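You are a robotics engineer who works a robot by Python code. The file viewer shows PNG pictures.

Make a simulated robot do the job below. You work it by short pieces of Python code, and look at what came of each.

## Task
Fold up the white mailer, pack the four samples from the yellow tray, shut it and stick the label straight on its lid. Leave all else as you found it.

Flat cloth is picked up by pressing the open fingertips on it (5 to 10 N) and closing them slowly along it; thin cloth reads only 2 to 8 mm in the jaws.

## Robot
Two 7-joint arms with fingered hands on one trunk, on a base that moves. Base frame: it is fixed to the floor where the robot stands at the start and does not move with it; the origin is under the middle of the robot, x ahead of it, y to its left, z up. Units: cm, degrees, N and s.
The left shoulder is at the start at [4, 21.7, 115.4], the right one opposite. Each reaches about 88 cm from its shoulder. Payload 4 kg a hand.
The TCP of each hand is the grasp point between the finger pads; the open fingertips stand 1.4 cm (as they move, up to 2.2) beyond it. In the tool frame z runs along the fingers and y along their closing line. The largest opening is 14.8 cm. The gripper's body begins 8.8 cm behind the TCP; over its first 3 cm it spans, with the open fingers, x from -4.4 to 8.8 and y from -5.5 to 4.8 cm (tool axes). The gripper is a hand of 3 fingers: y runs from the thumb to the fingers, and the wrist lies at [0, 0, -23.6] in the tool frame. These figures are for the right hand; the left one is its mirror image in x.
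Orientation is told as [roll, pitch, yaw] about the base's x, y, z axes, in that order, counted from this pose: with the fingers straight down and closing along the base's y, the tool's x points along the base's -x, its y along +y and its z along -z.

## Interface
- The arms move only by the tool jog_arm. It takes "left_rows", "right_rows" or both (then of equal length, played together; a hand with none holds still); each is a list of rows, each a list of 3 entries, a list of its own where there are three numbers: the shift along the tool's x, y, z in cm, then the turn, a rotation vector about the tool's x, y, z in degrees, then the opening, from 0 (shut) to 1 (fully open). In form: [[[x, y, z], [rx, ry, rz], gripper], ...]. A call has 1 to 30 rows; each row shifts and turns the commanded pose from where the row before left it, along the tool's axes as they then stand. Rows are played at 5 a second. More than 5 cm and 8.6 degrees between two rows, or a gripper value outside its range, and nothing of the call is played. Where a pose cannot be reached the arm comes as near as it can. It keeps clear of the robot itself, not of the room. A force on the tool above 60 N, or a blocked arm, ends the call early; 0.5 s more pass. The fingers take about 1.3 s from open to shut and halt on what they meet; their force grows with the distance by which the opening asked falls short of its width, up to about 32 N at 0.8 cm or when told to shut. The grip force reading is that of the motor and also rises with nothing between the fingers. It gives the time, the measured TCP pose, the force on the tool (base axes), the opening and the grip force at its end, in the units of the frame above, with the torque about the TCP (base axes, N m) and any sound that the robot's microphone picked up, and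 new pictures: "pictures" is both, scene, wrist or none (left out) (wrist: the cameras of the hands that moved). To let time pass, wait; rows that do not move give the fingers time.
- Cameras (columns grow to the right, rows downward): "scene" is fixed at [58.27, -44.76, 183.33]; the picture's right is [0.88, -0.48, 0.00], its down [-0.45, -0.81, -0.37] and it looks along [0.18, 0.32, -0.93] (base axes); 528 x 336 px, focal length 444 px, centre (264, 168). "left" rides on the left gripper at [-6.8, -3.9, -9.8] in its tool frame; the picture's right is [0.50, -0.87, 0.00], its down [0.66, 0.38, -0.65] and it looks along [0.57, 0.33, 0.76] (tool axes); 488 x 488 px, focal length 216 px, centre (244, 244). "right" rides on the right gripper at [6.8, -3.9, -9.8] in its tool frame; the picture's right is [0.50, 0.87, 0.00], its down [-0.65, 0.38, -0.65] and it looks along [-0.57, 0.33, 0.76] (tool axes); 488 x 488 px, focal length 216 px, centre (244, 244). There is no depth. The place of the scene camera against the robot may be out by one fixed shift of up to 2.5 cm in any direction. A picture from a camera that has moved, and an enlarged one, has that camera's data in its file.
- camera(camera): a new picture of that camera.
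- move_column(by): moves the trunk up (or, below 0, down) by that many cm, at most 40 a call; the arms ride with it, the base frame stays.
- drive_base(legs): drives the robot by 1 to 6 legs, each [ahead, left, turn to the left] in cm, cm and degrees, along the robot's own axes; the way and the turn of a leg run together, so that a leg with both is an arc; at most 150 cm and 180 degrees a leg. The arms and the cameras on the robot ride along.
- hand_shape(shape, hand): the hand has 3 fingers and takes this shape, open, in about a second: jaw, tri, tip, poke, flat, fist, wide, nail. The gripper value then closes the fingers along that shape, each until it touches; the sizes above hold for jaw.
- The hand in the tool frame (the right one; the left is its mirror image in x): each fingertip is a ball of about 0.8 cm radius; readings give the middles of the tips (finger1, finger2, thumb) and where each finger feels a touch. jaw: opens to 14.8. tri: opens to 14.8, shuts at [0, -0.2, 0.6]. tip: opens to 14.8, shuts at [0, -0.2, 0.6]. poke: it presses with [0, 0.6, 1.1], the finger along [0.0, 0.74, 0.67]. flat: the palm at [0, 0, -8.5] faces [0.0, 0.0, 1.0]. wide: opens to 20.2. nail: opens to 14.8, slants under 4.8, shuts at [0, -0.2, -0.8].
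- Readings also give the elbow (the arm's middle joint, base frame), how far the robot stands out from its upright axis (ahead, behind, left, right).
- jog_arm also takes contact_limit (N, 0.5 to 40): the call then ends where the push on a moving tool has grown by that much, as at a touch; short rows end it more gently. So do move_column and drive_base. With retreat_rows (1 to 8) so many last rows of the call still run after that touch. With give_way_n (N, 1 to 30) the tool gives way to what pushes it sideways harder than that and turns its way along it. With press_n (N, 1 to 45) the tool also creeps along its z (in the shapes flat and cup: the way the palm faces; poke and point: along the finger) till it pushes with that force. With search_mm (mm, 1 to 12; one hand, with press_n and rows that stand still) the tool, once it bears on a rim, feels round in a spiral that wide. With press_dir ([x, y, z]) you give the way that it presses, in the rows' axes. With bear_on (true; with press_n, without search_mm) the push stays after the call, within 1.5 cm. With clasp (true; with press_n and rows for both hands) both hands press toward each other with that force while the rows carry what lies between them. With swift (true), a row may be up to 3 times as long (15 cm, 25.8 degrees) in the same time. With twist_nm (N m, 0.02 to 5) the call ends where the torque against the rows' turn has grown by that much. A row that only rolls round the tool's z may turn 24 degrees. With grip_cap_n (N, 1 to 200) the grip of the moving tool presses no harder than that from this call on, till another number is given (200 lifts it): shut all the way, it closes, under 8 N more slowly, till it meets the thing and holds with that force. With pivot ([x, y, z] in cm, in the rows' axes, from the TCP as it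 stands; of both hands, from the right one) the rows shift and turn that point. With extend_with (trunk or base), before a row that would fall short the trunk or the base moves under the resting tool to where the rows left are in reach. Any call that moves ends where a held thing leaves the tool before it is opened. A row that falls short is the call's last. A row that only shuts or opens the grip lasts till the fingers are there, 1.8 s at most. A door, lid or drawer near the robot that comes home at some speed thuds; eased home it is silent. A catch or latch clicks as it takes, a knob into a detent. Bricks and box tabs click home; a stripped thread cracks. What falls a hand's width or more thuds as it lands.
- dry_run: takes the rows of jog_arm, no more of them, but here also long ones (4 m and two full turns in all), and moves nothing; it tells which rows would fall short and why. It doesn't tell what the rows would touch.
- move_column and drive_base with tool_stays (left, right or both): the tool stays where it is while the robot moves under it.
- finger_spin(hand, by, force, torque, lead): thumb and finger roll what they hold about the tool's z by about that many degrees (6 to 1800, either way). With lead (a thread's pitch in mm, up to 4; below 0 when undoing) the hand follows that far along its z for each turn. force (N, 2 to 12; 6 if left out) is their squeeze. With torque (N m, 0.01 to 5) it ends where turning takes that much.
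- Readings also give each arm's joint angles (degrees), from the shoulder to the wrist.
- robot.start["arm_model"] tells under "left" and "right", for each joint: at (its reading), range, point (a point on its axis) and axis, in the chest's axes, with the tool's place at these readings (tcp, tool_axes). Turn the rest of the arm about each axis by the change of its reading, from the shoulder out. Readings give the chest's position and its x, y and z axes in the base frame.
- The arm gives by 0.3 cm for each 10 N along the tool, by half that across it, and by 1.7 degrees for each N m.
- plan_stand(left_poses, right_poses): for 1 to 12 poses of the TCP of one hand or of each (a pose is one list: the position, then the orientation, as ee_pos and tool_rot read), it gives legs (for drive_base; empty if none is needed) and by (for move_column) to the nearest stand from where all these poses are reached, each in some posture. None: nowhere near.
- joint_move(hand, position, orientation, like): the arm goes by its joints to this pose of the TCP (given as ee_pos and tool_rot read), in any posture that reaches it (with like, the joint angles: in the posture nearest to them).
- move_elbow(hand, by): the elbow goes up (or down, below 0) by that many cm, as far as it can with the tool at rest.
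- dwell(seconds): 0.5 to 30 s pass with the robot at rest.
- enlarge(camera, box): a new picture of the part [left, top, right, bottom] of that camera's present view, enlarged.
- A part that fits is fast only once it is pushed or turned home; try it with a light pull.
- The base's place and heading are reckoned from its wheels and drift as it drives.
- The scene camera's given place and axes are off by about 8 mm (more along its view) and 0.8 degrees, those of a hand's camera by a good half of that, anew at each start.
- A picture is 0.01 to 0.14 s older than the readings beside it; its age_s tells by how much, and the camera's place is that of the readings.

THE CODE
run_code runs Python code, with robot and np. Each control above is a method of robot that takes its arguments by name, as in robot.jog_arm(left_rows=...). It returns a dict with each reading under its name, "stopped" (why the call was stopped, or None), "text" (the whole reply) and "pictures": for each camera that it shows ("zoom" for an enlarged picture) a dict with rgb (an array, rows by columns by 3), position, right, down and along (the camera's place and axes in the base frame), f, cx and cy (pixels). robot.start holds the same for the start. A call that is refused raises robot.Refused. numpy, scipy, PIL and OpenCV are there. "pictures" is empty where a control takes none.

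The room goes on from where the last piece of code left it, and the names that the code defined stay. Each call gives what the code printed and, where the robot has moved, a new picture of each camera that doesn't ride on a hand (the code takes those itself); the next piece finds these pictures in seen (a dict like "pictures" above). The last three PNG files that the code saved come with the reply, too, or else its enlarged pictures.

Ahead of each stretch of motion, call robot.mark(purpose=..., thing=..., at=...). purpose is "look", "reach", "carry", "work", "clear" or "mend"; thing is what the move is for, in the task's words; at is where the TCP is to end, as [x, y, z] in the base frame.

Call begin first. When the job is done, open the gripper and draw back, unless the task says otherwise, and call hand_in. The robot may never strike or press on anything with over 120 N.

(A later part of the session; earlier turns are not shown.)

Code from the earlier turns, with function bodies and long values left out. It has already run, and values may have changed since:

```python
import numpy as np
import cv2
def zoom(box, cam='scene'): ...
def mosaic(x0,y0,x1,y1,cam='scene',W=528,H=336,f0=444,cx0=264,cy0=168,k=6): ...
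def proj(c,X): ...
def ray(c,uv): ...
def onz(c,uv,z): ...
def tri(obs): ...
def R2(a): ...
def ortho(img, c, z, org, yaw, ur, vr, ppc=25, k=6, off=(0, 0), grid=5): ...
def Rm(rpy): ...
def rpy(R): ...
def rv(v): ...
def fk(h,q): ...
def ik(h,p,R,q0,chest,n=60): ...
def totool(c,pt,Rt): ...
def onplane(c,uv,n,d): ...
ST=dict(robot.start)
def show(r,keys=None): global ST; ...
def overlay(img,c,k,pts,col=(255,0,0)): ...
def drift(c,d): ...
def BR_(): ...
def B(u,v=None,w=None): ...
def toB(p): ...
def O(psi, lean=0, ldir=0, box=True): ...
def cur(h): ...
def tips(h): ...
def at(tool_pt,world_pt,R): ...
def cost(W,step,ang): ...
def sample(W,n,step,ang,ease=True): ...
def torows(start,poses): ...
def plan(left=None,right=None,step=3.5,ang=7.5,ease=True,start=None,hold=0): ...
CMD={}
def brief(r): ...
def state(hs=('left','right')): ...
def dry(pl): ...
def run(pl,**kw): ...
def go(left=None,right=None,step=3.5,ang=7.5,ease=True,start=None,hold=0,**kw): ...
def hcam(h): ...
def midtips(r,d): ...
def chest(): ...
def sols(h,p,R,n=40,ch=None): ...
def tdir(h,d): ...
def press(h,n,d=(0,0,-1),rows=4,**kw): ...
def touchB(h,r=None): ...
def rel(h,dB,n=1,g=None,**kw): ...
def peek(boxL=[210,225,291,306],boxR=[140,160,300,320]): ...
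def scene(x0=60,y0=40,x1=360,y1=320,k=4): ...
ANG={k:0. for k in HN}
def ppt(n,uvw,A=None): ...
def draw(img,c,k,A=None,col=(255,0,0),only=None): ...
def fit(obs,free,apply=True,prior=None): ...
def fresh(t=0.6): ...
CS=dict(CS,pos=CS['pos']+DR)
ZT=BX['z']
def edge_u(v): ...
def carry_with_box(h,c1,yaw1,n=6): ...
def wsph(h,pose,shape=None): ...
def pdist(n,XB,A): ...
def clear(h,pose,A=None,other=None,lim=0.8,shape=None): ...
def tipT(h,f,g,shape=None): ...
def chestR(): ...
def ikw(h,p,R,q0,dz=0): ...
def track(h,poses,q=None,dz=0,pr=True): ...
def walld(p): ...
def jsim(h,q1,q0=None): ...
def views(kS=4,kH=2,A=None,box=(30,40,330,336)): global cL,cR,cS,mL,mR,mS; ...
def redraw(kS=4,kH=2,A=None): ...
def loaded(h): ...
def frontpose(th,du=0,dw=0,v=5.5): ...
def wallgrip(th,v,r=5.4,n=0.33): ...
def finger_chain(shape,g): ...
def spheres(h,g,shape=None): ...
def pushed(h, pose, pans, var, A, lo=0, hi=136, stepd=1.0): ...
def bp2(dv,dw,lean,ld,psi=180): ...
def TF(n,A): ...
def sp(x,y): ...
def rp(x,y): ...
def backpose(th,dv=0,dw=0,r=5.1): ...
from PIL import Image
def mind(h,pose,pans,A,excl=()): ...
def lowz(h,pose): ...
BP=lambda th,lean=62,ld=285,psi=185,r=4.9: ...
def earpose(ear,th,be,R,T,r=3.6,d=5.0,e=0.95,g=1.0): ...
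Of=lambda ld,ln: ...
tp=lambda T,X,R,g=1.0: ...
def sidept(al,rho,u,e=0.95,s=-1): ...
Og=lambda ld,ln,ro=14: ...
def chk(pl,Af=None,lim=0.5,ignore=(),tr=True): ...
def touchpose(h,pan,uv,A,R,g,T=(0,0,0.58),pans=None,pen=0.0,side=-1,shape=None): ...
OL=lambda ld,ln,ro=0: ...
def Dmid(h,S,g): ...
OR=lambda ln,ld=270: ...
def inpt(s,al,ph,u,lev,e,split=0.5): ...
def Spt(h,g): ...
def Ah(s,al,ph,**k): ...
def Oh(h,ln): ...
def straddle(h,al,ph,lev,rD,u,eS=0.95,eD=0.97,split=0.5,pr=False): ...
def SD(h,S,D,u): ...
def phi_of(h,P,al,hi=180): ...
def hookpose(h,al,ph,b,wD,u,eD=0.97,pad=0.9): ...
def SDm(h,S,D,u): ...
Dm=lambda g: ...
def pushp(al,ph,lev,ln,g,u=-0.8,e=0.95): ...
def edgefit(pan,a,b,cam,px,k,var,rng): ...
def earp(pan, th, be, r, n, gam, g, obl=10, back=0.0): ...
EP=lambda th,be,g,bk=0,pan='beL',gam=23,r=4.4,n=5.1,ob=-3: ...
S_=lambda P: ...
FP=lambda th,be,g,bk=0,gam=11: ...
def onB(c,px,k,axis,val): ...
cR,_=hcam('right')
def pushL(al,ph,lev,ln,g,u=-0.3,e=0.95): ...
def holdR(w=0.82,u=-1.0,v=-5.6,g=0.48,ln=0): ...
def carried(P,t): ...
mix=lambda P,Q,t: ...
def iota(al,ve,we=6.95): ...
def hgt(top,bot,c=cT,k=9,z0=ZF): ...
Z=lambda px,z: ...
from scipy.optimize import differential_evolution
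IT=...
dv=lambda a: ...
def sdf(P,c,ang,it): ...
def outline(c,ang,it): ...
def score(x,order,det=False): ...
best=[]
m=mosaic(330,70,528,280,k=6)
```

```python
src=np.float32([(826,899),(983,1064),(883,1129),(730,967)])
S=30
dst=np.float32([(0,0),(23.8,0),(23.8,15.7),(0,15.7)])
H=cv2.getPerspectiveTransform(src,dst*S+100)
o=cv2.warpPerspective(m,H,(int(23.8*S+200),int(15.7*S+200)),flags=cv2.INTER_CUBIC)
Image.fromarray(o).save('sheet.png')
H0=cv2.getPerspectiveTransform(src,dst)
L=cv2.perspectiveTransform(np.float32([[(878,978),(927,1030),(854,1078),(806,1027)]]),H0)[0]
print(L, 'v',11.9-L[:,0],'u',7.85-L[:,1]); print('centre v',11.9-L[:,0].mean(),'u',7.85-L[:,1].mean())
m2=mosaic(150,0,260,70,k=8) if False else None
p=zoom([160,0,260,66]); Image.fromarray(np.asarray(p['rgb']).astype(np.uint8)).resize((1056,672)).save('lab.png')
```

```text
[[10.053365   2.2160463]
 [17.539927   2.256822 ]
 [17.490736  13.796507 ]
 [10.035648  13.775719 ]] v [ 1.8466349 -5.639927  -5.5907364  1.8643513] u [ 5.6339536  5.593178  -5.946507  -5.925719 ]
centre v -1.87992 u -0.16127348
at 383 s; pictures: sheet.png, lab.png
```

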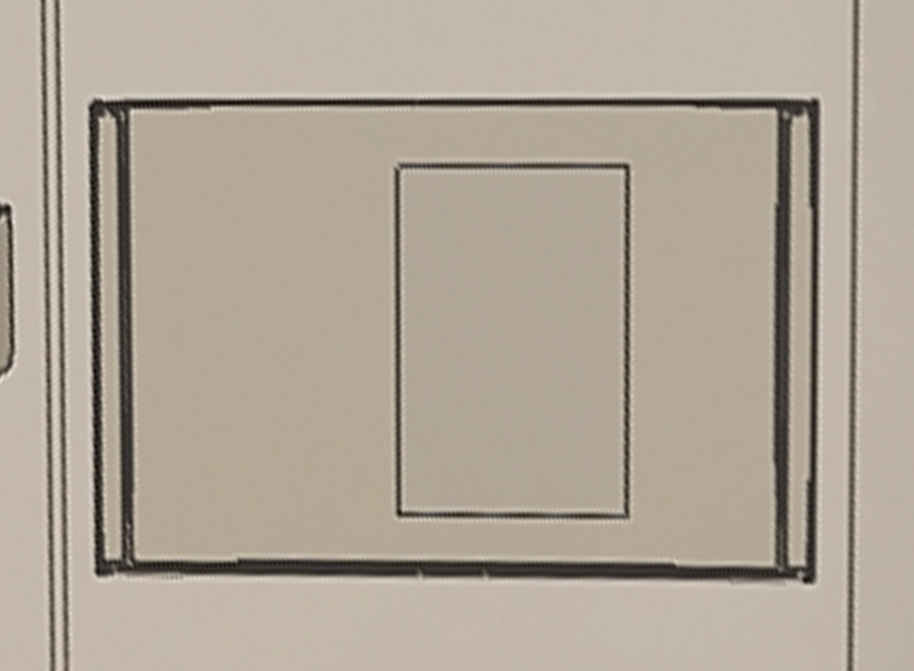

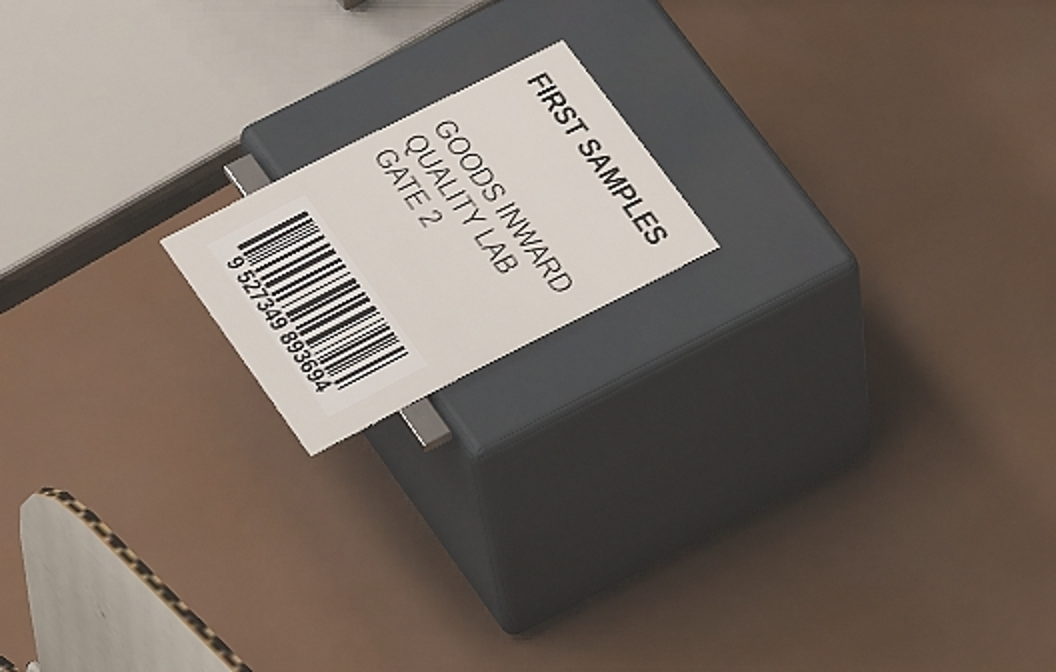

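```python
from scipy.optimize import differential_evolution, minimize
def sdf2(P,c,ang,it):
    d=dv(ang)[:2];n=np.array([-d[1],d[0]]);q=np.abs(np.stack([(P-c)@d,(P-c)@n],-1))-[it['a']-it['rc'],it['b']-it['rc']]
    return np.linalg.norm(np.maximum(q,0),axis=-1)+np.minimum(q.max(-1),0)-it['rc']
def out2(c,ang,it):
    d=dv(ang)[:2];n=np.array([-d[1],d[0]]);a,b=it['a']-it['rc'],it['b']-it['rc']
    P=np.array([(a,b),(0,b),(-a,b),(-a,0),(-a,-b),(0,-b),(a,-b),(a,0),(0,0),(a/2,b),(-a/2,b),(a/2,-b),(-a/2,-b)])
    return c+P[:,:1]*d+P[:,1:]*n
RB={g:max(r for r,z in finger_chain('jaw',g)) for g in (0,.2,.3,.4,.5,.6,1)};print(RB,[np.round(finger_chain('jaw',g),1).tolist() for g in (0,.4)])
IT['tin']['ro']=3.65;IT['purple']['ro']=4.15;IT['bar']['ro']=3.45;IT['pink']['ro']=4.75
def score2(x,order,det=False):
    placed=[];m=[];pen=0
    for i,nm in enumerate(order):
        it=IT[nm];T=x[3*i:3*i+2];dpsi=x[3*i+2];psi=it['psi']+dpsi-13.5;sf=it['sf']+dpsi-13.5
        F=np.array([dv(sf+k*120)[:2] for k in range(3)]);g=(it['ro']-0.65)/7.6;rb=np.interp(g,[0,.45,1],[4.2,5.8,6.5])
        K=T+F*rb;tp_=T+F*it['ro'];c=T+dv(sf)[:2]*it['off'];ol=out2(c,sf,it);cam=T+dv(210+psi)[:2]*8.4
        mm=[7.85-np.abs(K[:,0]).max()-1.1,10.9-np.abs(K[:,1]).max()-1.1,8.9-cam[0]-1.9,7.5-np.abs(ol[:,0]).max()-it['rc']-0.7,10.9-np.abs(ol[:,1]).max()-it['rc']-0.7]
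        for c2_,a2,it2,ol2 in placed: mm+=[sdf2(tp_,c2_,a2,it2).min()-0.85,sdf2(ol,c2_,a2,it2).min()-it['rc'],sdf2(ol2,c,sf,it).min()-it2['rc']]
        m.append(min(mm));placed.append((c,sf,it,ol));pen+=abs(dpsi-25)/900+max(0,it['psi']+dpsi-310)/20
    if det:return m,placed
    return -min(min(m),0.7)+pen-0.03*np.minimum(m,0.7).sum()
import itertools,time
t0=time.time();res=[]
rng=np.random.default_rng(1)
for order in [('bar','purple','pink','tin'),('pink','purple','bar','tin'),('purple','pink','bar','tin'),('pink','bar','purple','tin')]:
    r=differential_evolution(score2,[(-3.3,3.3),(-7.2,7.2),(-40,90)]*4,args=(order,),popsize=8,maxiter=130,seed=1,tol=0,polish=False,mutation=(0.4,0.8),recombination=0.8)
    r2=minimize(score2,r.x,args=(order,),method='Nelder-Mead',options=dict(maxfev=2500,adaptive=True))
    print(order,round(r2.fun,2),r2.x.round(1).tolist(),np.round(score2(r2.x,order,True)[0],2),round(time.time()-t0));res.append((r2.fun,order,r2.x))
print(robot.dwell.__doc__ if False else '', [k for k in ST if 'stand' in k or 'trunk' in k or 'robot' in k], [ST[k] for k in ST if 'stand' in k or 'trunk' in k or 'robot' in k])
```

```text
{0: np.float64(4.2), 0.2: np.float64(4.911111111111111), 0.3: np.float64(5.266666666666667), 0.4: np.float64(5.622222222222222), 0.5: np.float64(5.863636363636363), 0.6: np.float64(5.99090909090909), 1: 8.25} [[[3.8, -9.3], [4.2, -3.9], [2.5, -1.0], [0.6, 0.6]], [[3.8, -9.3], [5.6, -4.4], [4.8, -1.7], [3.7, 0.6]]]
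('bar', 'purple', 'pink', 'tin') -0.24 [0.0, -6.5, 41.0, 1.2, 1.7, 25.0, -2.5, 5.2, 60.0, 3.3, -3.1, 30.7] [0.26 1.31 0.26 0.26] 39
('pink', 'purple', 'bar', 'tin') 0.01 [-2.3, 1.1, 29.8, 3.3, -5.0, 47.6, 2.4, 3.2, -7.3, -1.4, -3.8, 16.5] [0.06 0.06 0.06 0.06] 78
('purple', 'pink', 'bar', 'tin') -0.24 [1.5, 6.6, 12.5, -1.4, -6.6, 17.5, 0.0, -1.5, 41.0, 3.1, 1.8, 27.7] [0.25 0.25 0.25 0.25] 114
('pink', 'bar', 'purple', 'tin') 0.02 [2.2, -2.1, 88.5, 3.1, 3.8, 23.8, -3.3, 1.8, -12.4, -1.6, -6.6, 62.0] [0.12 0.12 0.12 0.12] 148
 ['trunk travel left (down, up)', 'robot x, y, heading', 'stands out'] [[-43.9, 6.7], [4.49, -0.77, 7.6], [61.7, 27.6, 36.9, 41.2]]
at 383 s; pictures: none, as the robot has not moved
```

```python
def drawlay(x,order):
    im=np.full((520,760,3),255,np.uint8);P=lambda p:(int(380-p[1]*30),int(260-p[0]*30))
    cv2.rectangle(im,P((7.5,10.9)),P((-7.5,-10.9)),(0,0,0),2)
    cols={'tin':(120,120,120),'purple':(110,30,170),'bar':(30,30,220),'pink':(240,90,150)}
    for i,(nm,(c,sf,it,ol)) in enumerate(zip(order,score2(x,order,True)[1])):
        G=np.stack(np.meshgrid((260-np.arange(520))/30,(380-np.arange(760))/30,indexing='ij'),-1).reshape(-1,2)
        mk_=(np.abs(sdf2(G,c,sf,it))<0.05).reshape(520,760);im[mk_]=cols[nm]
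        T=x[3*i:3*i+2];g=(it['ro']-0.65)/7.6;rb=np.interp(g,[0,.45,1],[4.2,5.8,6.5])
        for k in range(3):
            cv2.circle(im,P(T+dv(sf+120*k)[:2]*it['ro']),24,cols[nm],1);cv2.circle(im,P(T+dv(sf+120*k)[:2]*rb),33,tuple(int(a*.3+178) for a in cols[nm]),1)
        cv2.putText(im,str(i+1),P(c),0,0.8,cols[nm],2)
    return im
Image.fromarray(np.vstack([drawlay(res[0][2],res[0][1]),drawlay(res[2][2],res[2][1])])).save('lay.png')
poses=[[79.04,-30.11,87.9,0,0,248-360],[80.35,-38.22,87.9,0,0,241-360],[89.4,-37.1,87.9,0,0,269-360],[83.9,-45.8,87.9,0,0,176],[*B(1.5,6.6,1.5),0,0,253-360],[*B(-1.4,-6.6,1.5),0,0,193-360],[*B(0,-1.5,1.5),0,0,310-360],[*B(3,1.8,12),0,0,276-360],[89.4,-37.1,98,0,0,269-360]]
r=robot.plan_stand(right_poses=[[float(a) for a in p] for p in poses]);print(r['text'])
print(robot.start['text'][:3000])
```

```text
legs: [[15.0, -22.5, 0.0], [0.0, 0.0, 30.0]]
by: -10.0
t: 0.0
left_ee_pos: [42.63, 15.34, 107.15]
left_tool_rot: [0.0, 0.1, 0.0]
left_ft_force: [-0.6, -0.1, 0.3]
left_torque: [0.0, 0.03, -0.01]
left_finger_gap: 14.76
left_grasp_force: 0.0
left_shape: jaw
left_fingertips: [[-7.05, 4.08, 0.58], [7.09, 4.05, 0.62], [-0.01, -8.13, 0.56]]
left_joint angles: [106.4, 36.9, -82.2, 112.1, -115.5, 125.9, -56.4]
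left_elbow: [33.51, 41.27, 124.68]
right_ee_pos: [42.45, -15.51, 101.67]
right_tool_rot: [0.0, 0.2, 0.0]
right_ft_force: [-0.8, 0.7, -0.6]
right_torque: [-0.01, 0.01, 0.0]
right_finger_gap: 14.78
right_grasp_force: 0.1
right_shape: jaw
right_fingertips: [[7.04, 4.07, 0.65], [-7.03, 4.07, 0.6], [-0.04, -8.21, 0.61]]
right_joint angles: [94.9, 37.5, -76.5, 116.3, -125.6, 129.1, 124.0]
right_elbow: [34.55, -41.68, 118.67]
trunk travel left (down, up): [-32.5, 18.1]
robot x, y, heading: [-0.06, 0.17, -0.0]
stands out: [52.1, 27.6, 47.8, 48.5]
chest position: [0.5, 0.05, 115.42]
chest axes: [[1.0, 0.0, -0.0045], [0.0, 1.0, 0.0], [0.0045, 0.0, 1.0]]
at 383 s; pictures: scene, lay.png
```

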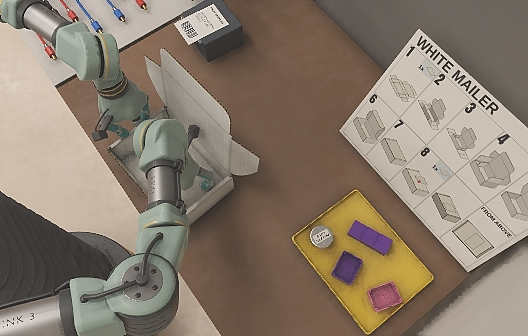

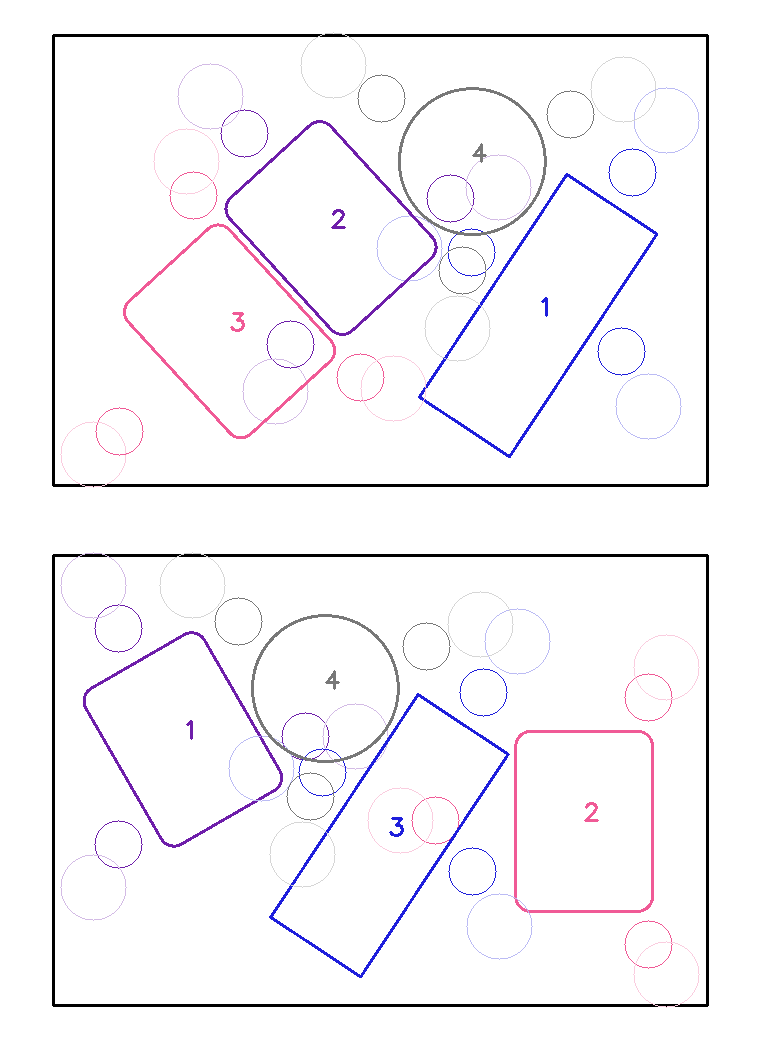

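```python
def iks(h,p,R,q0,st):
    C=rv([0,0,st[2]]);c=np.array([st[0],st[1],st[3]])+C@[0.3,0,-0.3]
    q,e,pts=ik(h,C.T@(np.array(p)-c),C.T@R,q0,np.zeros(3));return q,e,pts@C.T+c
def trk(h,W,q,st,pr=True,sub=3):
    out=[];q=np.array(q,float)
    for i,P in enumerate(W):
        for t in (np.arange(1,sub+1)/sub if i else [1]):
            Q=mix(W[i-1],P,t) if i else P
            q,e,pts=iks(h,Q[0],Q[1],q,st)
        out.append((q.copy(),e,pts))
        if pr:print(' ',i,q.round().astype(int),'e%.1f'%e,'elb',pts[3].round().astype(int),'wr',pts[5].round().astype(int),'wall %.0f'%walld(pts[3]))
    return out
V=lambda x,y,z,psi,g=0.5:(np.array([x,y,z],float),Rm([0,0,psi]),g)
VB=lambda u,v,w,psi,g=0.5:(B(u,v,w),Rm([0,0,psi]),g)
pk=[VB(-1.5,-6,12,200),V(80.35,-38.22,95,241),V(80.35,-38.22,87.9,241),VB(-1.5,-22,12,245),VB(1.5,6.6,1.5,253.5),VB(-1.5,-22,12,215),V(83.9,-45.8,87.9,176),VB(-1.5,-22,12,190),VB(-1.4,-6.6,1.5,193.5),VB(-1.5,-22,12,220),V(89.4,-37.1,95,269),V(89.4,-37.1,87.9,269),VB(-1.5,-22,12,295),VB(0,-1.5,1.5,310),VB(-1.5,-22,12,280),V(79,-30,87.9,248),VB(3.1,1.8,1.5,275.7)]
for st in [(21,-10,15,120),(20,-13,15,120),(20,-15,25,120)]:
    print(st);trk('right',pk,ST['right_joint angles'],st)
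```

```text
(21, -10, 15, 120)
  0 [  92   25  -88  126 -123  111  -30] e0.0 elb [ 67 -33 121] wr [ 57  -7 122] wall 25
  1 [ 100   61 -108   88 -115   98 -140] e0.0 elb [ 58 -54 122] wr [ 80 -38 119] wall 6
  2 [  90   60 -107   86 -114   88 -136] e0.0 elb [ 58 -54 119] wr [ 80 -38 111] wall 6
  3 [ 101   54  -99  135 -118  103  -92] e0.0 elb [ 60 -51 124] wr [ 61 -23 122] wall 9
  4 [  85    4 -101  103 -126   96  -78] e0.0 elb [ 65 -20 116] wr [ 57   6 111] wall 38
  5 [  97   54  -94  135 -120  107  -64] e0.0 elb [ 60 -51 123] wr [ 61 -23 122] wall 9
  6 [  85   60  -99   69 -115   92  -90] e0.0 elb [ 58 -54 118] wr [ 84 -46 111] wall 6
  7 [  96   54  -92  135 -121  108  -39] e0.0 elb [ 60 -51 122] wr [ 61 -23 122] wall 9
  8 [  81   26  -98  125 -135  103  -21] e0.0 elb [ 66 -34 114] wr [ 57  -8 111] wall 24
  9 [ 101   54  -99  135 -118  103  -67] e0.0 elb [ 60 -51 124] wr [ 61 -23 122] wall 9
  10 [ 104   43 -127   57  -91   87 -170] e4.2 elb [ 63 -45 125] wr [ 89 -37 119] wall 14
  11 [  95   42 -125   55  -90   80 -170] e3.4 elb [ 64 -44 121] wr [ 89 -37 111] wall 15
  12 [ 120   49 -124  135 -106   82 -135] e0.0 elb [ 59 -49 131] wr [ 61 -23 122] wall 11
  13 [  99   12 -119  117 -114   73 -122] e0.0 elb [ 66 -25 125] wr [ 57  -2 111] wall 33
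  14 [ 119   49 -123  135 -107   83 -120] e0.0 elb [ 59 -49 131] wr [ 61 -23 122] wall 10
  15 [ 102   49 -126   92 -103   75 -125] e0.0 elb [ 62 -48 124] wr [ 79 -30 111] wall 11
  16 [  98    8 -116  106 -111   76  -96] e0.0 elb [ 66 -23 123] wr [ 60   2 111] wall 35
(20, -13, 15, 120)
  0 [  92   21  -88  120 -123  111  -31] e0.0 elb [ 66 -34 121] wr [ 57  -7 122] wall 25
  1 [  99   56 -107   86 -114   97 -137] e0.0 elb [ 58 -55 123] wr [ 80 -38 119] wall 5
  2 [  90   55 -106   84 -114   88 -133] e0.0 elb [ 59 -54 119] wr [ 80 -38 111] wall 5
  3 [ 100   48  -99  131 -117  102  -90] e0.0 elb [ 61 -51 124] wr [ 61 -23 122] wall 9
  4 [  86    0 -101   95 -124   96  -82] e0.0 elb [ 64 -21 117] wr [ 57   6 111] wall 38
  5 [  96   48  -94  131 -120  107  -62] e0.0 elb [ 61 -51 123] wr [ 61 -23 122] wall 9
  6 [  85   57  -98   68 -115   92  -87] e0.0 elb [ 58 -55 117] wr [ 84 -46 111] wall 5
  7 [  95   49  -92  131 -121  109  -38] e0.0 elb [ 61 -51 122] wr [ 61 -23 122] wall 9
  8 [  81   22  -97  119 -134  103  -22] e0.0 elb [ 65 -34 114] wr [ 57  -8 111] wall 24
  9 [ 100   48  -98  131 -118  103  -65] e0.0 elb [ 61 -51 124] wr [ 61 -23 122] wall 9
  10 [ 102   39 -125   54  -91   89 -170] e3.9 elb [ 63 -45 125] wr [ 89 -37 119] wall 13
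  11 [  94   38 -124   51  -90   81 -170] e3.3 elb [ 64 -45 120] wr [ 89 -37 111] wall 14
  12 [ 118   44 -122  131 -105   81 -133] e0.0 elb [ 60 -49 132] wr [ 61 -23 122] wall 11
  13 [  99    8 -117  110 -111   74 -126] e0.0 elb [ 65 -26 124] wr [ 57  -2 111] wall 32
  14 [ 117   44 -120  131 -106   82 -118] e0.0 elb [ 60 -49 131] wr [ 61 -23 122] wall 10
  15 [ 100   45 -124   89 -102   75 -124] e0.0 elb [ 62 -49 123] wr [ 79 -30 111] wall 10
  16 [  97    4 -115   99 -108   77 -100] e0.0 elb [ 64 -23 123] wr [ 60   2 111] wall 35
(20, -15, 25, 120)
  0 [  91   28  -88  125 -124  112  -25] e0.0 elb [ 69 -32 121] wr [ 57  -7 122] wall 26
  1 [ 100   71 -106   96 -118  100 -133] e0.0 elb [ 60 -57 122] wr [ 80 -38 119] wall 2
  2 [  91   69 -107   94 -117   88 -127] e0.0 elb [ 61 -57 119] wr [ 80 -38 111] wall 3
  3 [ 100   58  -98  137 -119  105  -84] e0.0 elb [ 65 -50 123] wr [ 61 -23 122] wall 8
  4 [  85    9 -100   99 -125   96  -76] e0.0 elb [ 67 -20 116] wr [ 57   6 111] wall 38
  5 [  96   58  -93  137 -121  108  -55] e0.0 elb [ 65 -50 122] wr [ 61 -23 122] wall 8
  6 [  85   72 -100   80 -116   90  -80] e0.0 elb [ 60 -58 118] wr [ 84 -46 111] wall 2
  7 [  95   58  -91  137 -121  109  -31] e0.0 elb [ 65 -50 122] wr [ 61 -23 122] wall 8
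  8 [  81   29  -97  124 -135  103  -15] e0.0 elb [ 69 -33 114] wr [ 57  -8 111] wall 25
  9 [ 100   58  -98  137 -118  104  -58] e0.0 elb [ 65 -50 123] wr [ 61 -23 122] wall 9
  10 [ 106   55 -123   68 -100   90 -170] e1.0 elb [ 65 -49 125] wr [ 89 -37 119] wall 9
  11 [  98   54 -125   65  -95   79 -170] e0.0 elb [ 66 -48 121] wr [ 89 -37 111] wall 10
  12 [ 118   54 -121  137 -109   87 -127] e0.0 elb [ 64 -49 130] wr [ 61 -23 122] wall 10
  13 [  98   17 -117  115 -115   76 -119] e0.0 elb [ 68 -25 123] wr [ 57  -2 111] wall 33
  14 [ 117   54 -120  137 -110   88 -113] e0.0 elb [ 64 -49 129] wr [ 61 -23 122] wall 9
  15 [ 102   58 -124   98 -108   77 -118] e0.0 elb [ 64 -51 123] wr [ 79 -30 111] wall 8
  16 [  96   13 -114  104 -112   79  -93] e0.0 elb [ 68 -23 122] wr [ 60   2 111] wall 35
at 383 s; pictures: none, as the robot has not moved
```

```python
pk=[VB(-1.5,-6,12,189),VB(-1.5,-10,14,120),VB(-1.5,-22,14,60),V(80.35,-38.22,95,1),V(80.35,-38.22,87.9,1),VB(-1.5,-22,12,5),VB(1.5,6.6,1.5,13.5),VB(-1.5,-22,12,35),V(83.9,-45.8,87.9,56),VB(-1.5,-22,12,65),VB(-1.4,-6.6,1.5,73.5),VB(-1.5,-22,12,50),V(89.4,-37.1,95,29),V(89.4,-37.1,87.9,29),VB(-1.5,-22,12,50),VB(0,-1.5,1.5,70),VB(-1.5,-22,12,40),V(79,-30,87.9,8),VB(3.1,1.8,1.5,35.7)]
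for st in [(21.5,-4.5,15,120),(19,-5,25,120),(19,-5,25,126)]:
    print(st);trk('right',pk,ST['right_joint angles'],st)
```

```text
(21.5, -4.5, 15, 120)
  0 [  91   34  -87  134 -123  113  -20] e0.0 elb [ 66 -33 121] wr [ 57  -7 122] wall 25
  1 [  85   40  -75  136 -128  126   37] e0.0 elb [ 65 -37 118] wr [ 58 -11 124] wall 21
  2 [  77   62  -65  137 -131  131   71] e0.0 elb [ 57 -50 117] wr [ 61 -23 124] wall 10
  3 [  70   65  -64   86 -140  121   81] e0.0 elb [ 56 -51 115] wr [ 80 -38 119] wall 9
  4 [  60   64  -61   84 -138  110   85] e0.0 elb [ 55 -51 112] wr [ 80 -38 111] wall 10
  5 [  68   61  -57  137 -138  136  123] e0.0 elb [ 57 -49 114] wr [ 61 -23 122] wall 11
  6 [  65   12  -77  114 -160  134  138] e0.0 elb [ 64 -20 105] wr [ 57   6 111] wall 38
  7 [  74   63  -65  137 -133  129   97] e0.0 elb [ 57 -50 116] wr [ 61 -23 122] wall 10
  8 [  71   63  -75   64 -128  102   17] e0.0 elb [ 56 -50 114] wr [ 84 -46 111] wall 10
  9 [  77   63  -69  137 -131  126   69] e0.0 elb [ 57 -50 117] wr [ 61 -23 122] wall 10
  10 [  67   35  -81  132 -149  123   84] e0.0 elb [ 64 -35 108] wr [ 57  -8 111] wall 24
  11 [  74   63  -66  137 -133  128   83] e0.0 elb [ 57 -50 116] wr [ 61 -23 122] wall 10
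  12 [  81   50  -74   55 -138  116   41] e0.0 elb [ 62 -43 117] wr [ 89 -37 119] wall 16
  13 [  73   48  -71   52 -137  107   44] e0.0 elb [ 62 -42 113] wr [ 89 -37 111] wall 17
  14 [  74   63  -65  137 -133  129   82] e0.0 elb [ 57 -50 116] wr [ 61 -23 122] wall 10
  15 [  68   26  -82  126 -151  125   88] e0.0 elb [ 65 -29 107] wr [ 57  -2 111] wall 30
  16 [  71   62  -62  137 -135  131   91] e0.0 elb [ 57 -50 115] wr [ 61 -23 122] wall 10
  17 [  61   58  -63   92 -142  114   90] e0.0 elb [ 57 -48 111] wr [ 79 -30 111] wall 12
  18 [  66   20  -77  116 -156  130  114] e0.0 elb [ 65 -25 106] wr [ 60   2 111] wall 33
(19, -5, 25, 120)
  0 [  91   46  -87  137 -123  112  -19] e0.0 elb [ 67 -33 121] wr [ 57  -7 122] wall 25
  1 [  86   53  -75  139 -125  123   39] e0.0 elb [ 65 -38 119] wr [ 58 -11 124] wall 21
  2 [  78   76  -66  139 -126  125   74] e0.0 elb [ 57 -50 119] wr [ 61 -23 124] wall 10
  3 [  71   78  -68   87 -131  113   85] e0.0 elb [ 55 -51 118] wr [ 80 -38 119] wall 9
  4 [  61   77  -69   85 -126   99   91] e0.0 elb [ 56 -50 115] wr [ 80 -38 111] wall 10
  5 [  70   76  -62  139 -129  123  129] e0.0 elb [ 56 -50 117] wr [ 61 -23 122] wall 10
  6 [  67   24  -79  117 -151  125  147] e0.0 elb [ 66 -20 107] wr [ 57   6 111] wall 38
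  7 [  77   77  -70  139 -127  120  101] e0.0 elb [ 56 -50 118] wr [ 61 -23 122] wall 10
  8 [  70   75  -79   65 -120   96   19] e0.0 elb [ 57 -50 116] wr [ 84 -46 111] wall 10
  9 [  78   77  -72  139 -127  119   72] e0.0 elb [ 56 -50 119] wr [ 61 -23 122] wall 10
  10 [  68   47  -83  135 -145  116   90] e0.0 elb [ 65 -35 110] wr [ 57  -8 111] wall 24
  11 [  76   77  -69  139 -127  120   86] e0.0 elb [ 56 -50 118] wr [ 61 -23 122] wall 10
  12 [  81   63  -76   57 -134  114   42] e0.0 elb [ 62 -43 118] wr [ 89 -37 119] wall 16
  13 [  71   61  -72   54 -130  103   46] e0.0 elb [ 62 -42 114] wr [ 89 -37 111] wall 17
  14 [  73   77  -66  139 -128  121   85] e0.0 elb [ 56 -50 118] wr [ 61 -23 122] wall 10
  15 [  68   37  -81  129 -147  120   93] e0.0 elb [ 66 -29 109] wr [ 57  -2 111] wall 30
  16 [  71   76  -63  139 -129  123   95] e0.0 elb [ 56 -50 117] wr [ 61 -23 122] wall 10
  17 [  60   71  -66   94 -132  104   95] e0.0 elb [ 58 -48 114] wr [ 79 -30 111] wall 12
  18 [  67   32  -78  120 -150  123  121] e0.0 elb [ 66 -25 108] wr [ 60   2 111] wall 33
(19, -5, 25, 126)
  0 [  84   46  -92  137 -132  108  -17] e0.0 elb [ 67 -33 123] wr [ 57  -7 122] wall 25
  1 [  77   53  -78  140 -135  119   40] e0.0 elb [ 65 -38 121] wr [ 58 -11 124] wall 21
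  2 [  64   77  -66  139 -132  115   78] e0.0 elb [ 56 -50 122] wr [ 61 -23 124] wall 10
  3 [  58   77  -64   86 -128  103   89] e0.0 elb [ 55 -51 121] wr [ 80 -38 119] wall 10
  4 [  50   74  -64   81 -125   91   93] e0.0 elb [ 56 -50 119] wr [ 80 -38 111] wall 10
  5 [  56   76  -61  139 -136  114  133] e0.0 elb [ 56 -50 121] wr [ 61 -23 122] wall 10
  6 [  59   24  -79  113 -160  123  144] e0.0 elb [ 64 -21 108] wr [ 57   6 111] wall 38
  7 [  63   77  -69  139 -134  111  105] e0.0 elb [ 56 -50 122] wr [ 61 -23 122] wall 10
  8 [  59   72  -74   60 -117   88   20] e0.0 elb [ 57 -48 119] wr [ 84 -46 111] wall 11
  9 [  64   77  -71  139 -134  111   75] e0.0 elb [ 56 -50 122] wr [ 61 -23 122] wall 10
  10 [  58   46  -82  131 -154  113   87] e0.0 elb [ 63 -35 112] wr [ 57  -8 111] wall 24
  11 [  61   76  -67  139 -134  112   89] e0.0 elb [ 56 -50 121] wr [ 61 -23 122] wall 10
  12 [  70   61  -69   55 -133  106   45] e0.0 elb [ 62 -43 120] wr [ 89 -37 119] wall 16
  13 [  62   57  -66   48 -130   96   46] e0.0 elb [ 62 -41 117] wr [ 89 -37 111] wall 18
  14 [  58   76  -63  139 -135  113   89] e0.0 elb [ 56 -50 121] wr [ 61 -23 122] wall 10
  15 [  58   37  -80  125 -156  118   89] e0.0 elb [ 64 -30 110] wr [ 57  -2 111] wall 29
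  16 [  54   75  -58  139 -136  116   97] e0.0 elb [ 56 -50 120] wr [ 61 -23 122] wall 10
  17 [  47   67  -58   90 -136   99   96] e0.0 elb [ 57 -47 116] wr [ 79 -30 111] wall 13
  18 [  57   31  -76  116 -158  121  117] e0.0 elb [ 64 -26 109] wr [ 60   2 111] wall 33
at 383 s; pictures: none, as the robot has not moved
```

```python
IT['bar']['psi']=149
def score3(x,order):
    m,_=score2(x,order,True);pen=0
    for i,nm in enumerate(order):
        ps=IT[nm]['psi']+x[3*i+2];pen+=max(0,ps-300)/20+max(0,abs(x[3*i+2])-70)/100
    return -min(min(m),0.7)+pen-0.05*np.minimum(m,0.7).sum()
t0=time.time();res2=[]
x0=res[2][2].copy();order=res[2][1]
for sd in range(5):
    rng=np.random.default_rng(sd)
    init=x0+rng.normal(size=(60,12))*np.tile([0.8,0.8,15],4)*(1+0.3*sd)
    r=differential_evolution(score3,[(-3.6,3.6),(-7.4,7.4),(-70,110)]*4,args=(order,),init=init,maxiter=170,seed=sd,tol=0,polish=False,mutation=(0.4,0.8),recombination=0.85)
    print(order,round(r.fun,2),r.x.round(1).tolist(),np.round(score2(r.x,order,True)[0],2),round(time.time()-t0));res2.append((r.fun,order,r.x))
res2.sort(key=lambda a:a[0])
Image.fromarray(np.vstack([drawlay(res2[0][2],res2[0][1]),drawlay(res2[1][2],res2[1][1])])).save('lay.png')
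```

```text
('purple', 'pink', 'bar', 'tin') -0.47 [-1.3, 6.5, 12.5, -0.7, -6.5, 17.5, 0.5, -0.8, 58.0, 3.6, 3.2, 35.5] [0.39 0.39 0.39 0.39] 26
('purple', 'pink', 'bar', 'tin') -0.46 [-1.3, 6.5, 12.5, -0.9, -6.5, 17.5, 0.5, -0.8, 58.0, 3.2, 3.2, 39.8] [0.38 0.38 0.38 0.38] 52
('purple', 'pink', 'bar', 'tin') -0.47 [-1.3, 6.5, 12.5, -0.7, -6.5, 17.5, 0.5, -0.8, 58.0, 3.6, 3.2, 35.5] [0.39 0.39 0.39 0.39] 77
('purple', 'pink', 'bar', 'tin') -0.46 [-1.3, 6.5, 12.5, -0.7, -6.5, 17.5, 0.5, -0.8, 58.0, 3.2, 3.2, 39.7] [0.38 0.38 0.38 0.38] 103
('purple', 'pink', 'bar', 'tin') -0.04 [3.4, 4.9, 38.7, -0.9, -6.1, 17.9, -1.3, 2.2, 22.1, 3.5, -1.8, 35.5] [ 0.11  0.7  -0.02  0.44] 130
at 383 s; pictures: lay.png
```

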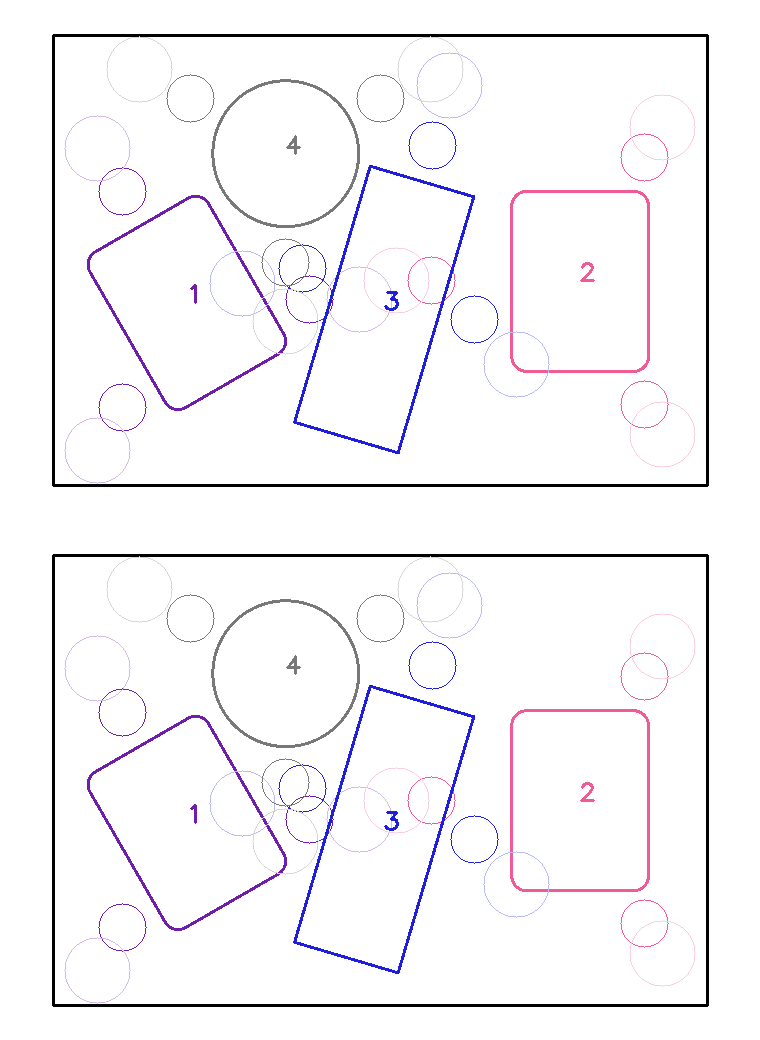

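```python
LAY={'purple':(-1.3,6.5,253.5),'pink':(-0.7,-6.5,193.5),'bar':(0.5,-0.8,207),'tin':(3.6,3.2,283.5)}
st0=(4.49,-0.77,7.6);st1=(21.5,-4.0,15.0)
def rf(p,a,b):
    q=R2(a[2]).T@(np.array(p[:2])-a[:2]);return np.r_[R2(b[2])@q+b[:2],p[2]]
tR=rf([80.35,-38.22,104.5],st1,st0);tL=np.r_[R2(7.6)@[37,23]+st0[:2],110]
pL,RL,gL=cur('left');pR,RR,gR=cur('right')
WL=[(pL+[0,0,3.0],RL,gL),(pL+[-2.5,3.5,8.5],RL,gL),(tL,RL,0.3)]
WR=[(pR+[-0.2,0,4],RR,gR),(B(-1.2,-5.3,10.5),Rm([0,0,195]),gR),(B(-2.2,-14,14.5),Rm([0,0,207]),gR),(tR,Rm([0,0,233.6]),0.48)]
pl=plan(left=WL,right=WR,start={'left':CMD['left'],'right':CMD.get('right') or loaded('right')['right']})
print(tR,tL,toB(CMD['left'][0]),toB(CMD['right'][0]) if 'right' in CMD else None, toB(loaded('right')['right'][0]));dry(pl);chk(pl,lim=0.6)
```

```text
[ 58.44246259 -42.28460804 104.5       ] [ 38.12307801  26.92144387 110.        ] [2.23950727e-15 9.77690094e+00 7.35378939e+00] [-0.28808269 -4.75948794  0.46451872] [-0.37415049 -4.86314596  0.60792549]
rows 16 | every row is in reach
0 L [-0.   9.8  8.3] th2~feL -0.0i, f22~beL -0.0i, f22~outL -0.4i, f22~topL -0.5o, f22~inL -0.5i | R [-0.3 -4.8  1.8] th2~base 0.3i, cam~lid -0.0i, th2~table 0.5
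1 R [-0.5 -4.8  4.4] cam~lid 0.5i
{'left': array([ 103,   58,  -91,  129,  136, -105,   81]), 'right': array([ 106,   66, -111,   85, -115,  102, -150])}
at 383 s; pictures: scene
```

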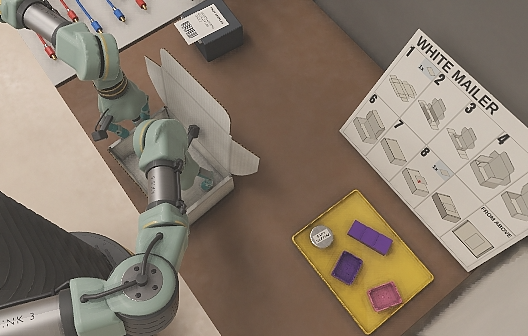

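```python
robot.mark(purpose="clear",thing="white mailer",at=[float(a) for a in tR])
r=run(pl);state();views(box=(30,20,528,336),kS=3)
```

```text
t 387.4 stopped None ["left joints allow a turn about the tool's z of: [290.0, -120.0]", "right joints allow a turn about the tool's z of: [350.0, -20.0]"]
   left err [-0.01  0.22 -0.06] 0.4
   right err [-0.02  0.19 -0.1 ] 0.4
left tcpB [-11.96  31.73  23.6 ] rot [2.7, -6.1, -106.8] F [ 0.1 -0.4 -0.2] gap 4.53 gf 0.1 
   tipsB [[-12.06, 28.65, 23.36], [-9.31, 33.1, 22.83], [-14.59, 33.21, 22.92]] tool [[-2.67, 1.44, 0.6], [2.59, 1.57, 0.58], [0.03, -3.05, 0.54]] 
   q [102.2, 59.0, -90.5, 130.1, 136.4, -105.3, 80.6] elbow [22.64, 53.53, 131.1]
right tcpB [ -8.33 -40.33  18.06] rot [-0.3, 0.0, -126.7] F [-0.4  1.1  0.3] gap 7.07 gf 0.0 
   tipsB [[-3.98, -39.55, 17.46], [-9.88, -44.51, 17.48], [-11.1, -37.03, 17.49]] tool [[3.84, 2.19, 0.59], [-3.87, 2.22, 0.57], [-0.01, -4.31, 0.6]] 
   q [106.4, 66.7, -110.8, 86.8, -114.8, 102.2, -149.2] elbow [31.86, -51.7, 130.57]
at 387 s; pictures: scene, s.png, h.png
```

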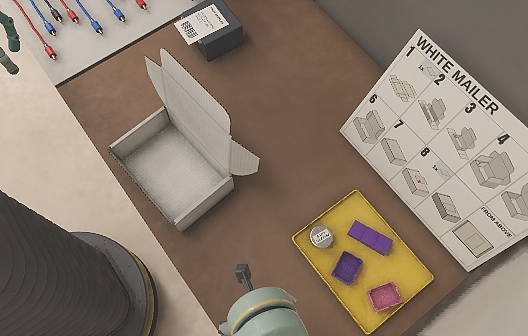

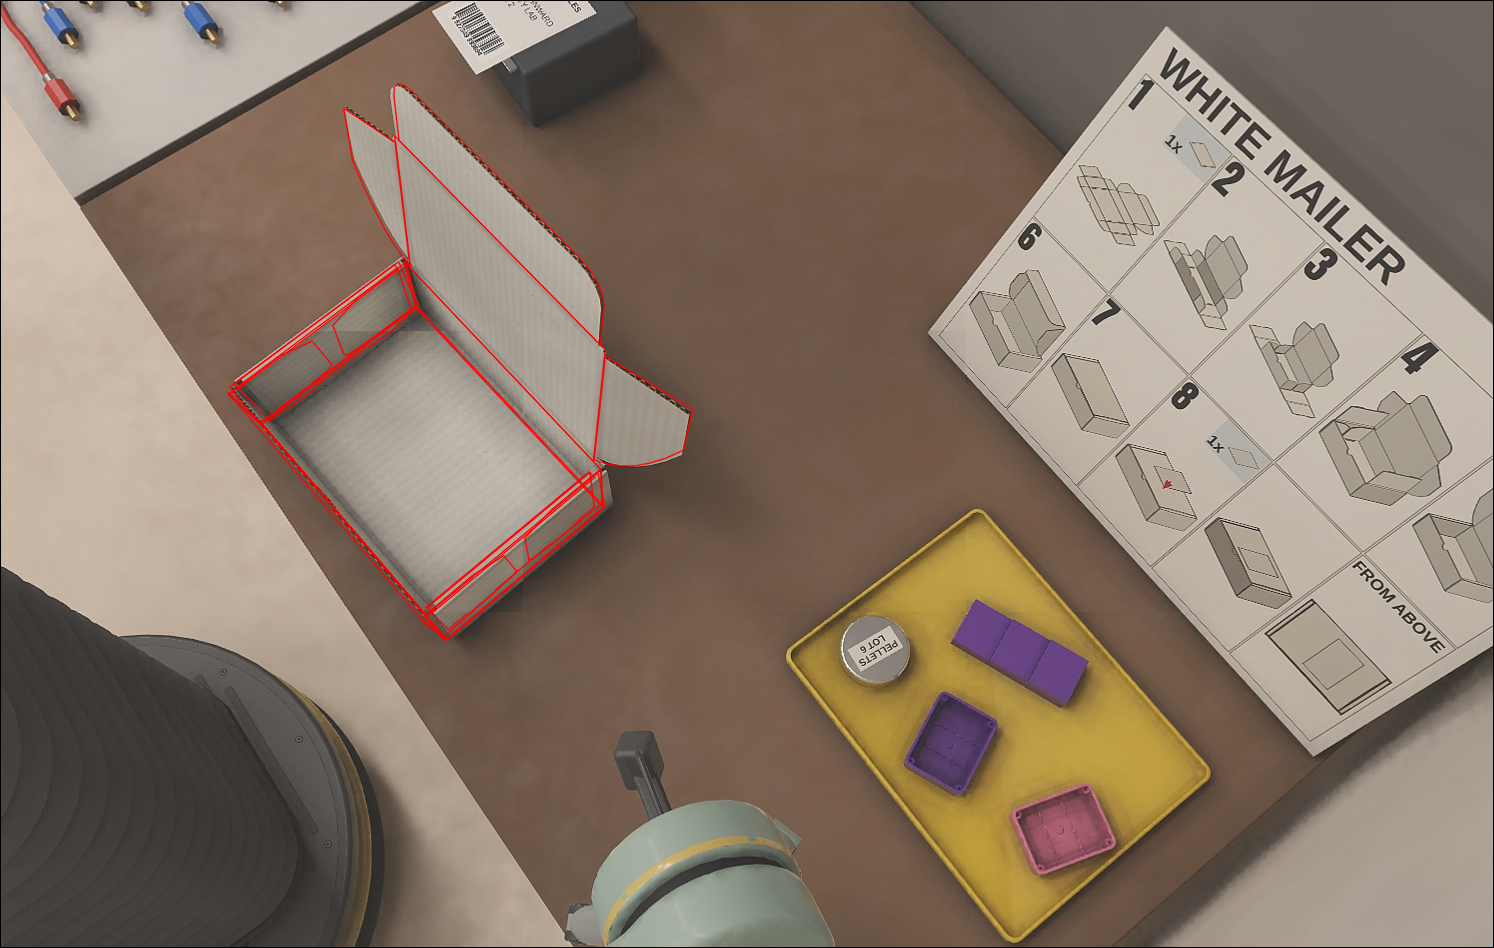

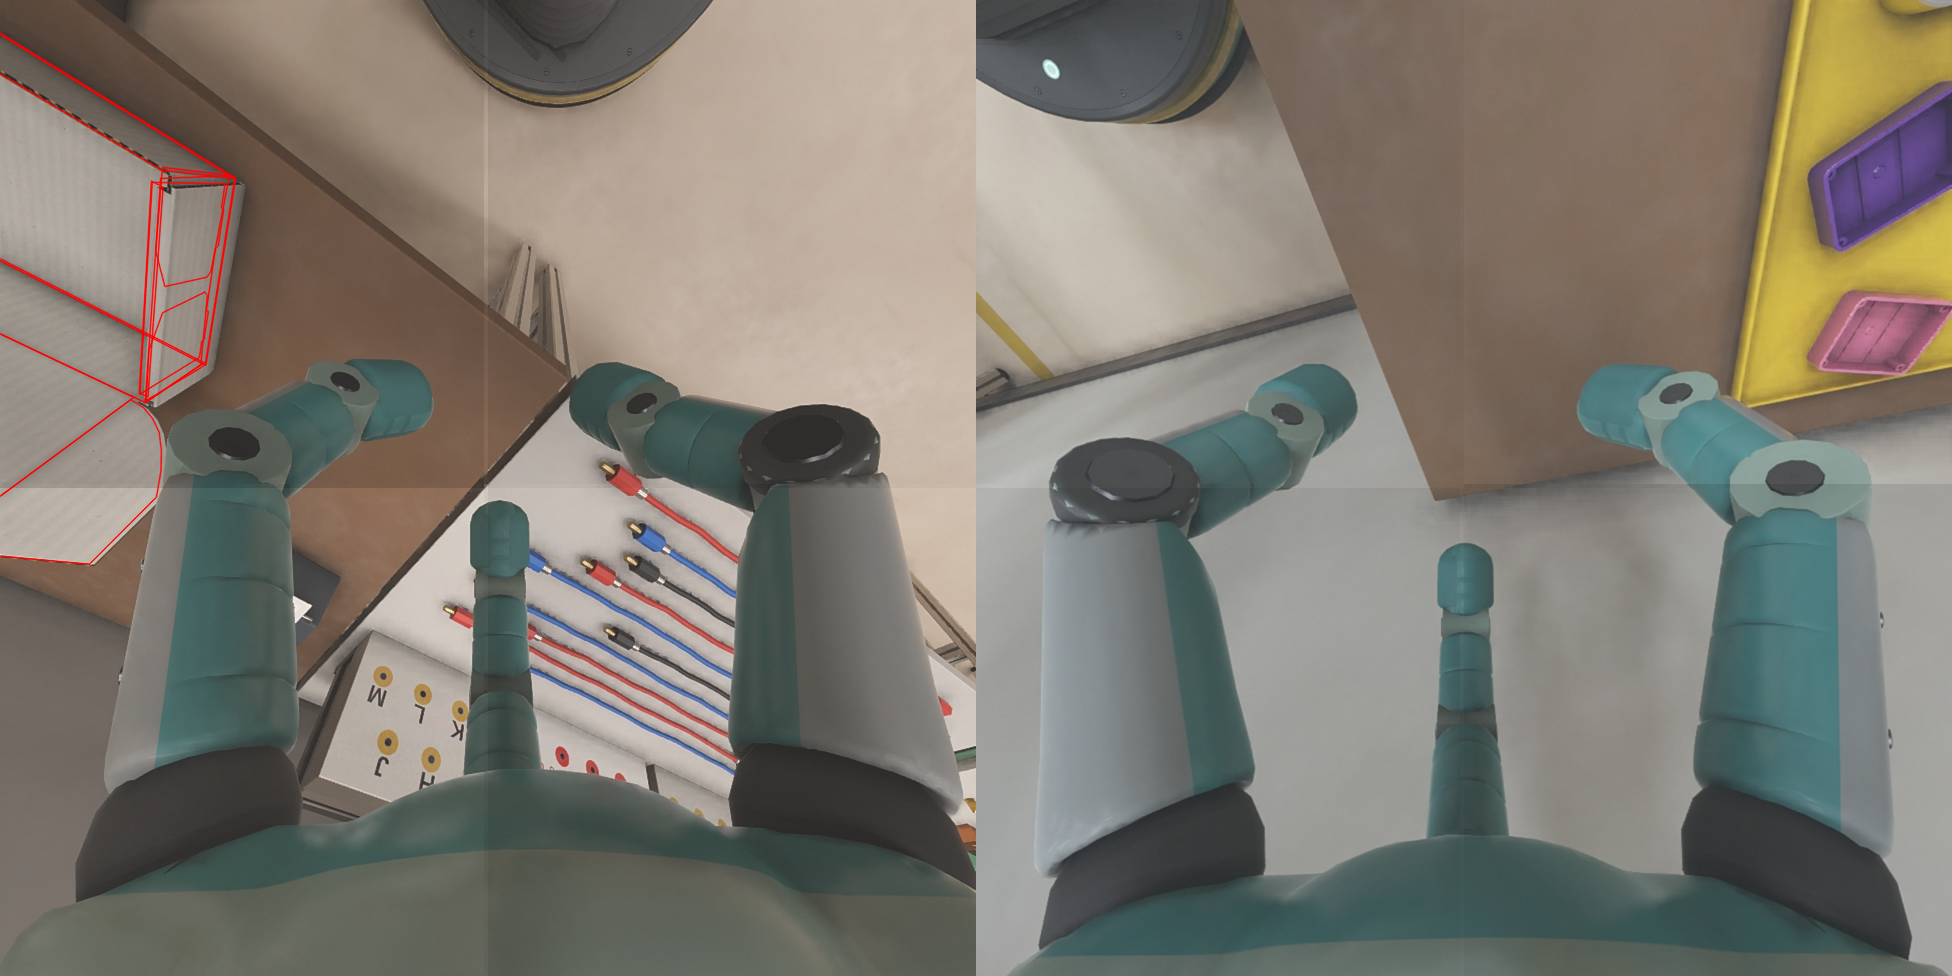

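```python
for px in [(5,398),(200,343),(375,293)]:
    X=onz(cR,np.array(px)/2,0);print('floor line',X.round(1),round(walld(X),1))
for px in [(5,411),(200,355),(375,306)]:
    X=onz(cR,np.array(px)/2,8);print('top of skirting if 8 high',X.round(1),round(walld(X),1))
X=onz(cR,np.array([459,500])/2,ZT);print('table corner',X.round(1),walld(X))
X=onz(cR,np.array([970,419])/2,ZT);print('table edge',X.round(1),walld(X))
print(rf(ST['right_elbow'],st0,st1),walld(rf(ST['right_elbow'],st0,st1)),ST['stands out'])
for z in (60,86,100):
    print(z,[ (onz(CS,np.array(p)/3+[30,20],z)[:2]-st0[:2]).round(1) for p in [(0,568),(130,645),(250,740),(305,830)]])
```

```text
floor line [-89.8 -80.5   0. ] 0.0
floor line [-23.5 -71.2   0. ] 0.1
floor line [ 27.1 -63.9   0. ] 0.2
top of skirting if 8 high [-82.7 -81.    8. ] -1.5
top of skirting if 8 high [-19.4 -71.6   8. ] -0.9
top of skirting if 8 high [ 28.6 -64.7   8. ] -0.7
table corner [ 53.9 -59.1  86.3] 1.3353440731643162
table edge [ 92.9 -55.2  86.3] -0.2436084894551424
[ 55.20159945 -50.98067682 130.57      ] 9.148688262866036 [55.8, 27.6, 57.7, 60.8]
60 [array([12.2, 21.7]), array([20.4,  8.6]), array([27., -5.]), array([ 28.3, -14.7])]
86 [array([20.9,  8. ]), array([27.4, -2.3]), array([ 32.6, -13. ]), array([ 33.6, -20.7])]
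100 [array([25.6,  0.6]), array([31.2, -8.2]), array([ 35.6, -17.3]), array([ 36.5, -23.9])]
at 387 s; pictures: none, as the robot has not moved
```

```python
cS2,m2=scene(0,170,180,336,k=5);Image.fromarray(np.clip(m2.astype(float)**0.8*4.0,0,255).astype(np.uint8)).save('s.png')
for z in (20,30,40):
    print(z,[ (R2(7.6).T@(onz(CS,np.array(p)/3+[30,20],z)[:2]-st0[:2])).round(1) for p in [(130,645),(200,680),(250,740),(290,790),(305,850),(270,930)]],'rim',[round(np.linalg.norm(onz(CS,np.array(p)/3+[30,20],z)[:2]-st0[:2]),1) for p in [(200,645),(320,710),(380,840)]])
```

```text
20 [array([13. , 23.9]), array([17.9, 14.9]), array([19.2,  4.9]), array([20.1, -3.1]), array([ 18.1, -10.1]), array([ 10.4, -15.4])] rim [np.float64(27.4), np.float64(28.0), np.float64(29.5)]
30 [array([15.1, 19.4]), array([19.7, 11. ]), array([20.9,  1.5]), array([21.8, -6. ]), array([ 19.9, -12.5]), array([ 12.7, -17.5])] rim [np.float64(26.1), np.float64(29.0), np.float64(31.7)]
40 [array([17.2, 14.9]), array([21.5,  7. ]), array([22.6, -1.8]), array([23.5, -8.8]), array([ 21.7, -15. ]), array([ 15. , -19.6])] rim [np.float64(25.5), np.float64(30.4), np.float64(34.0)]
at 387 s; pictures: s.png
```

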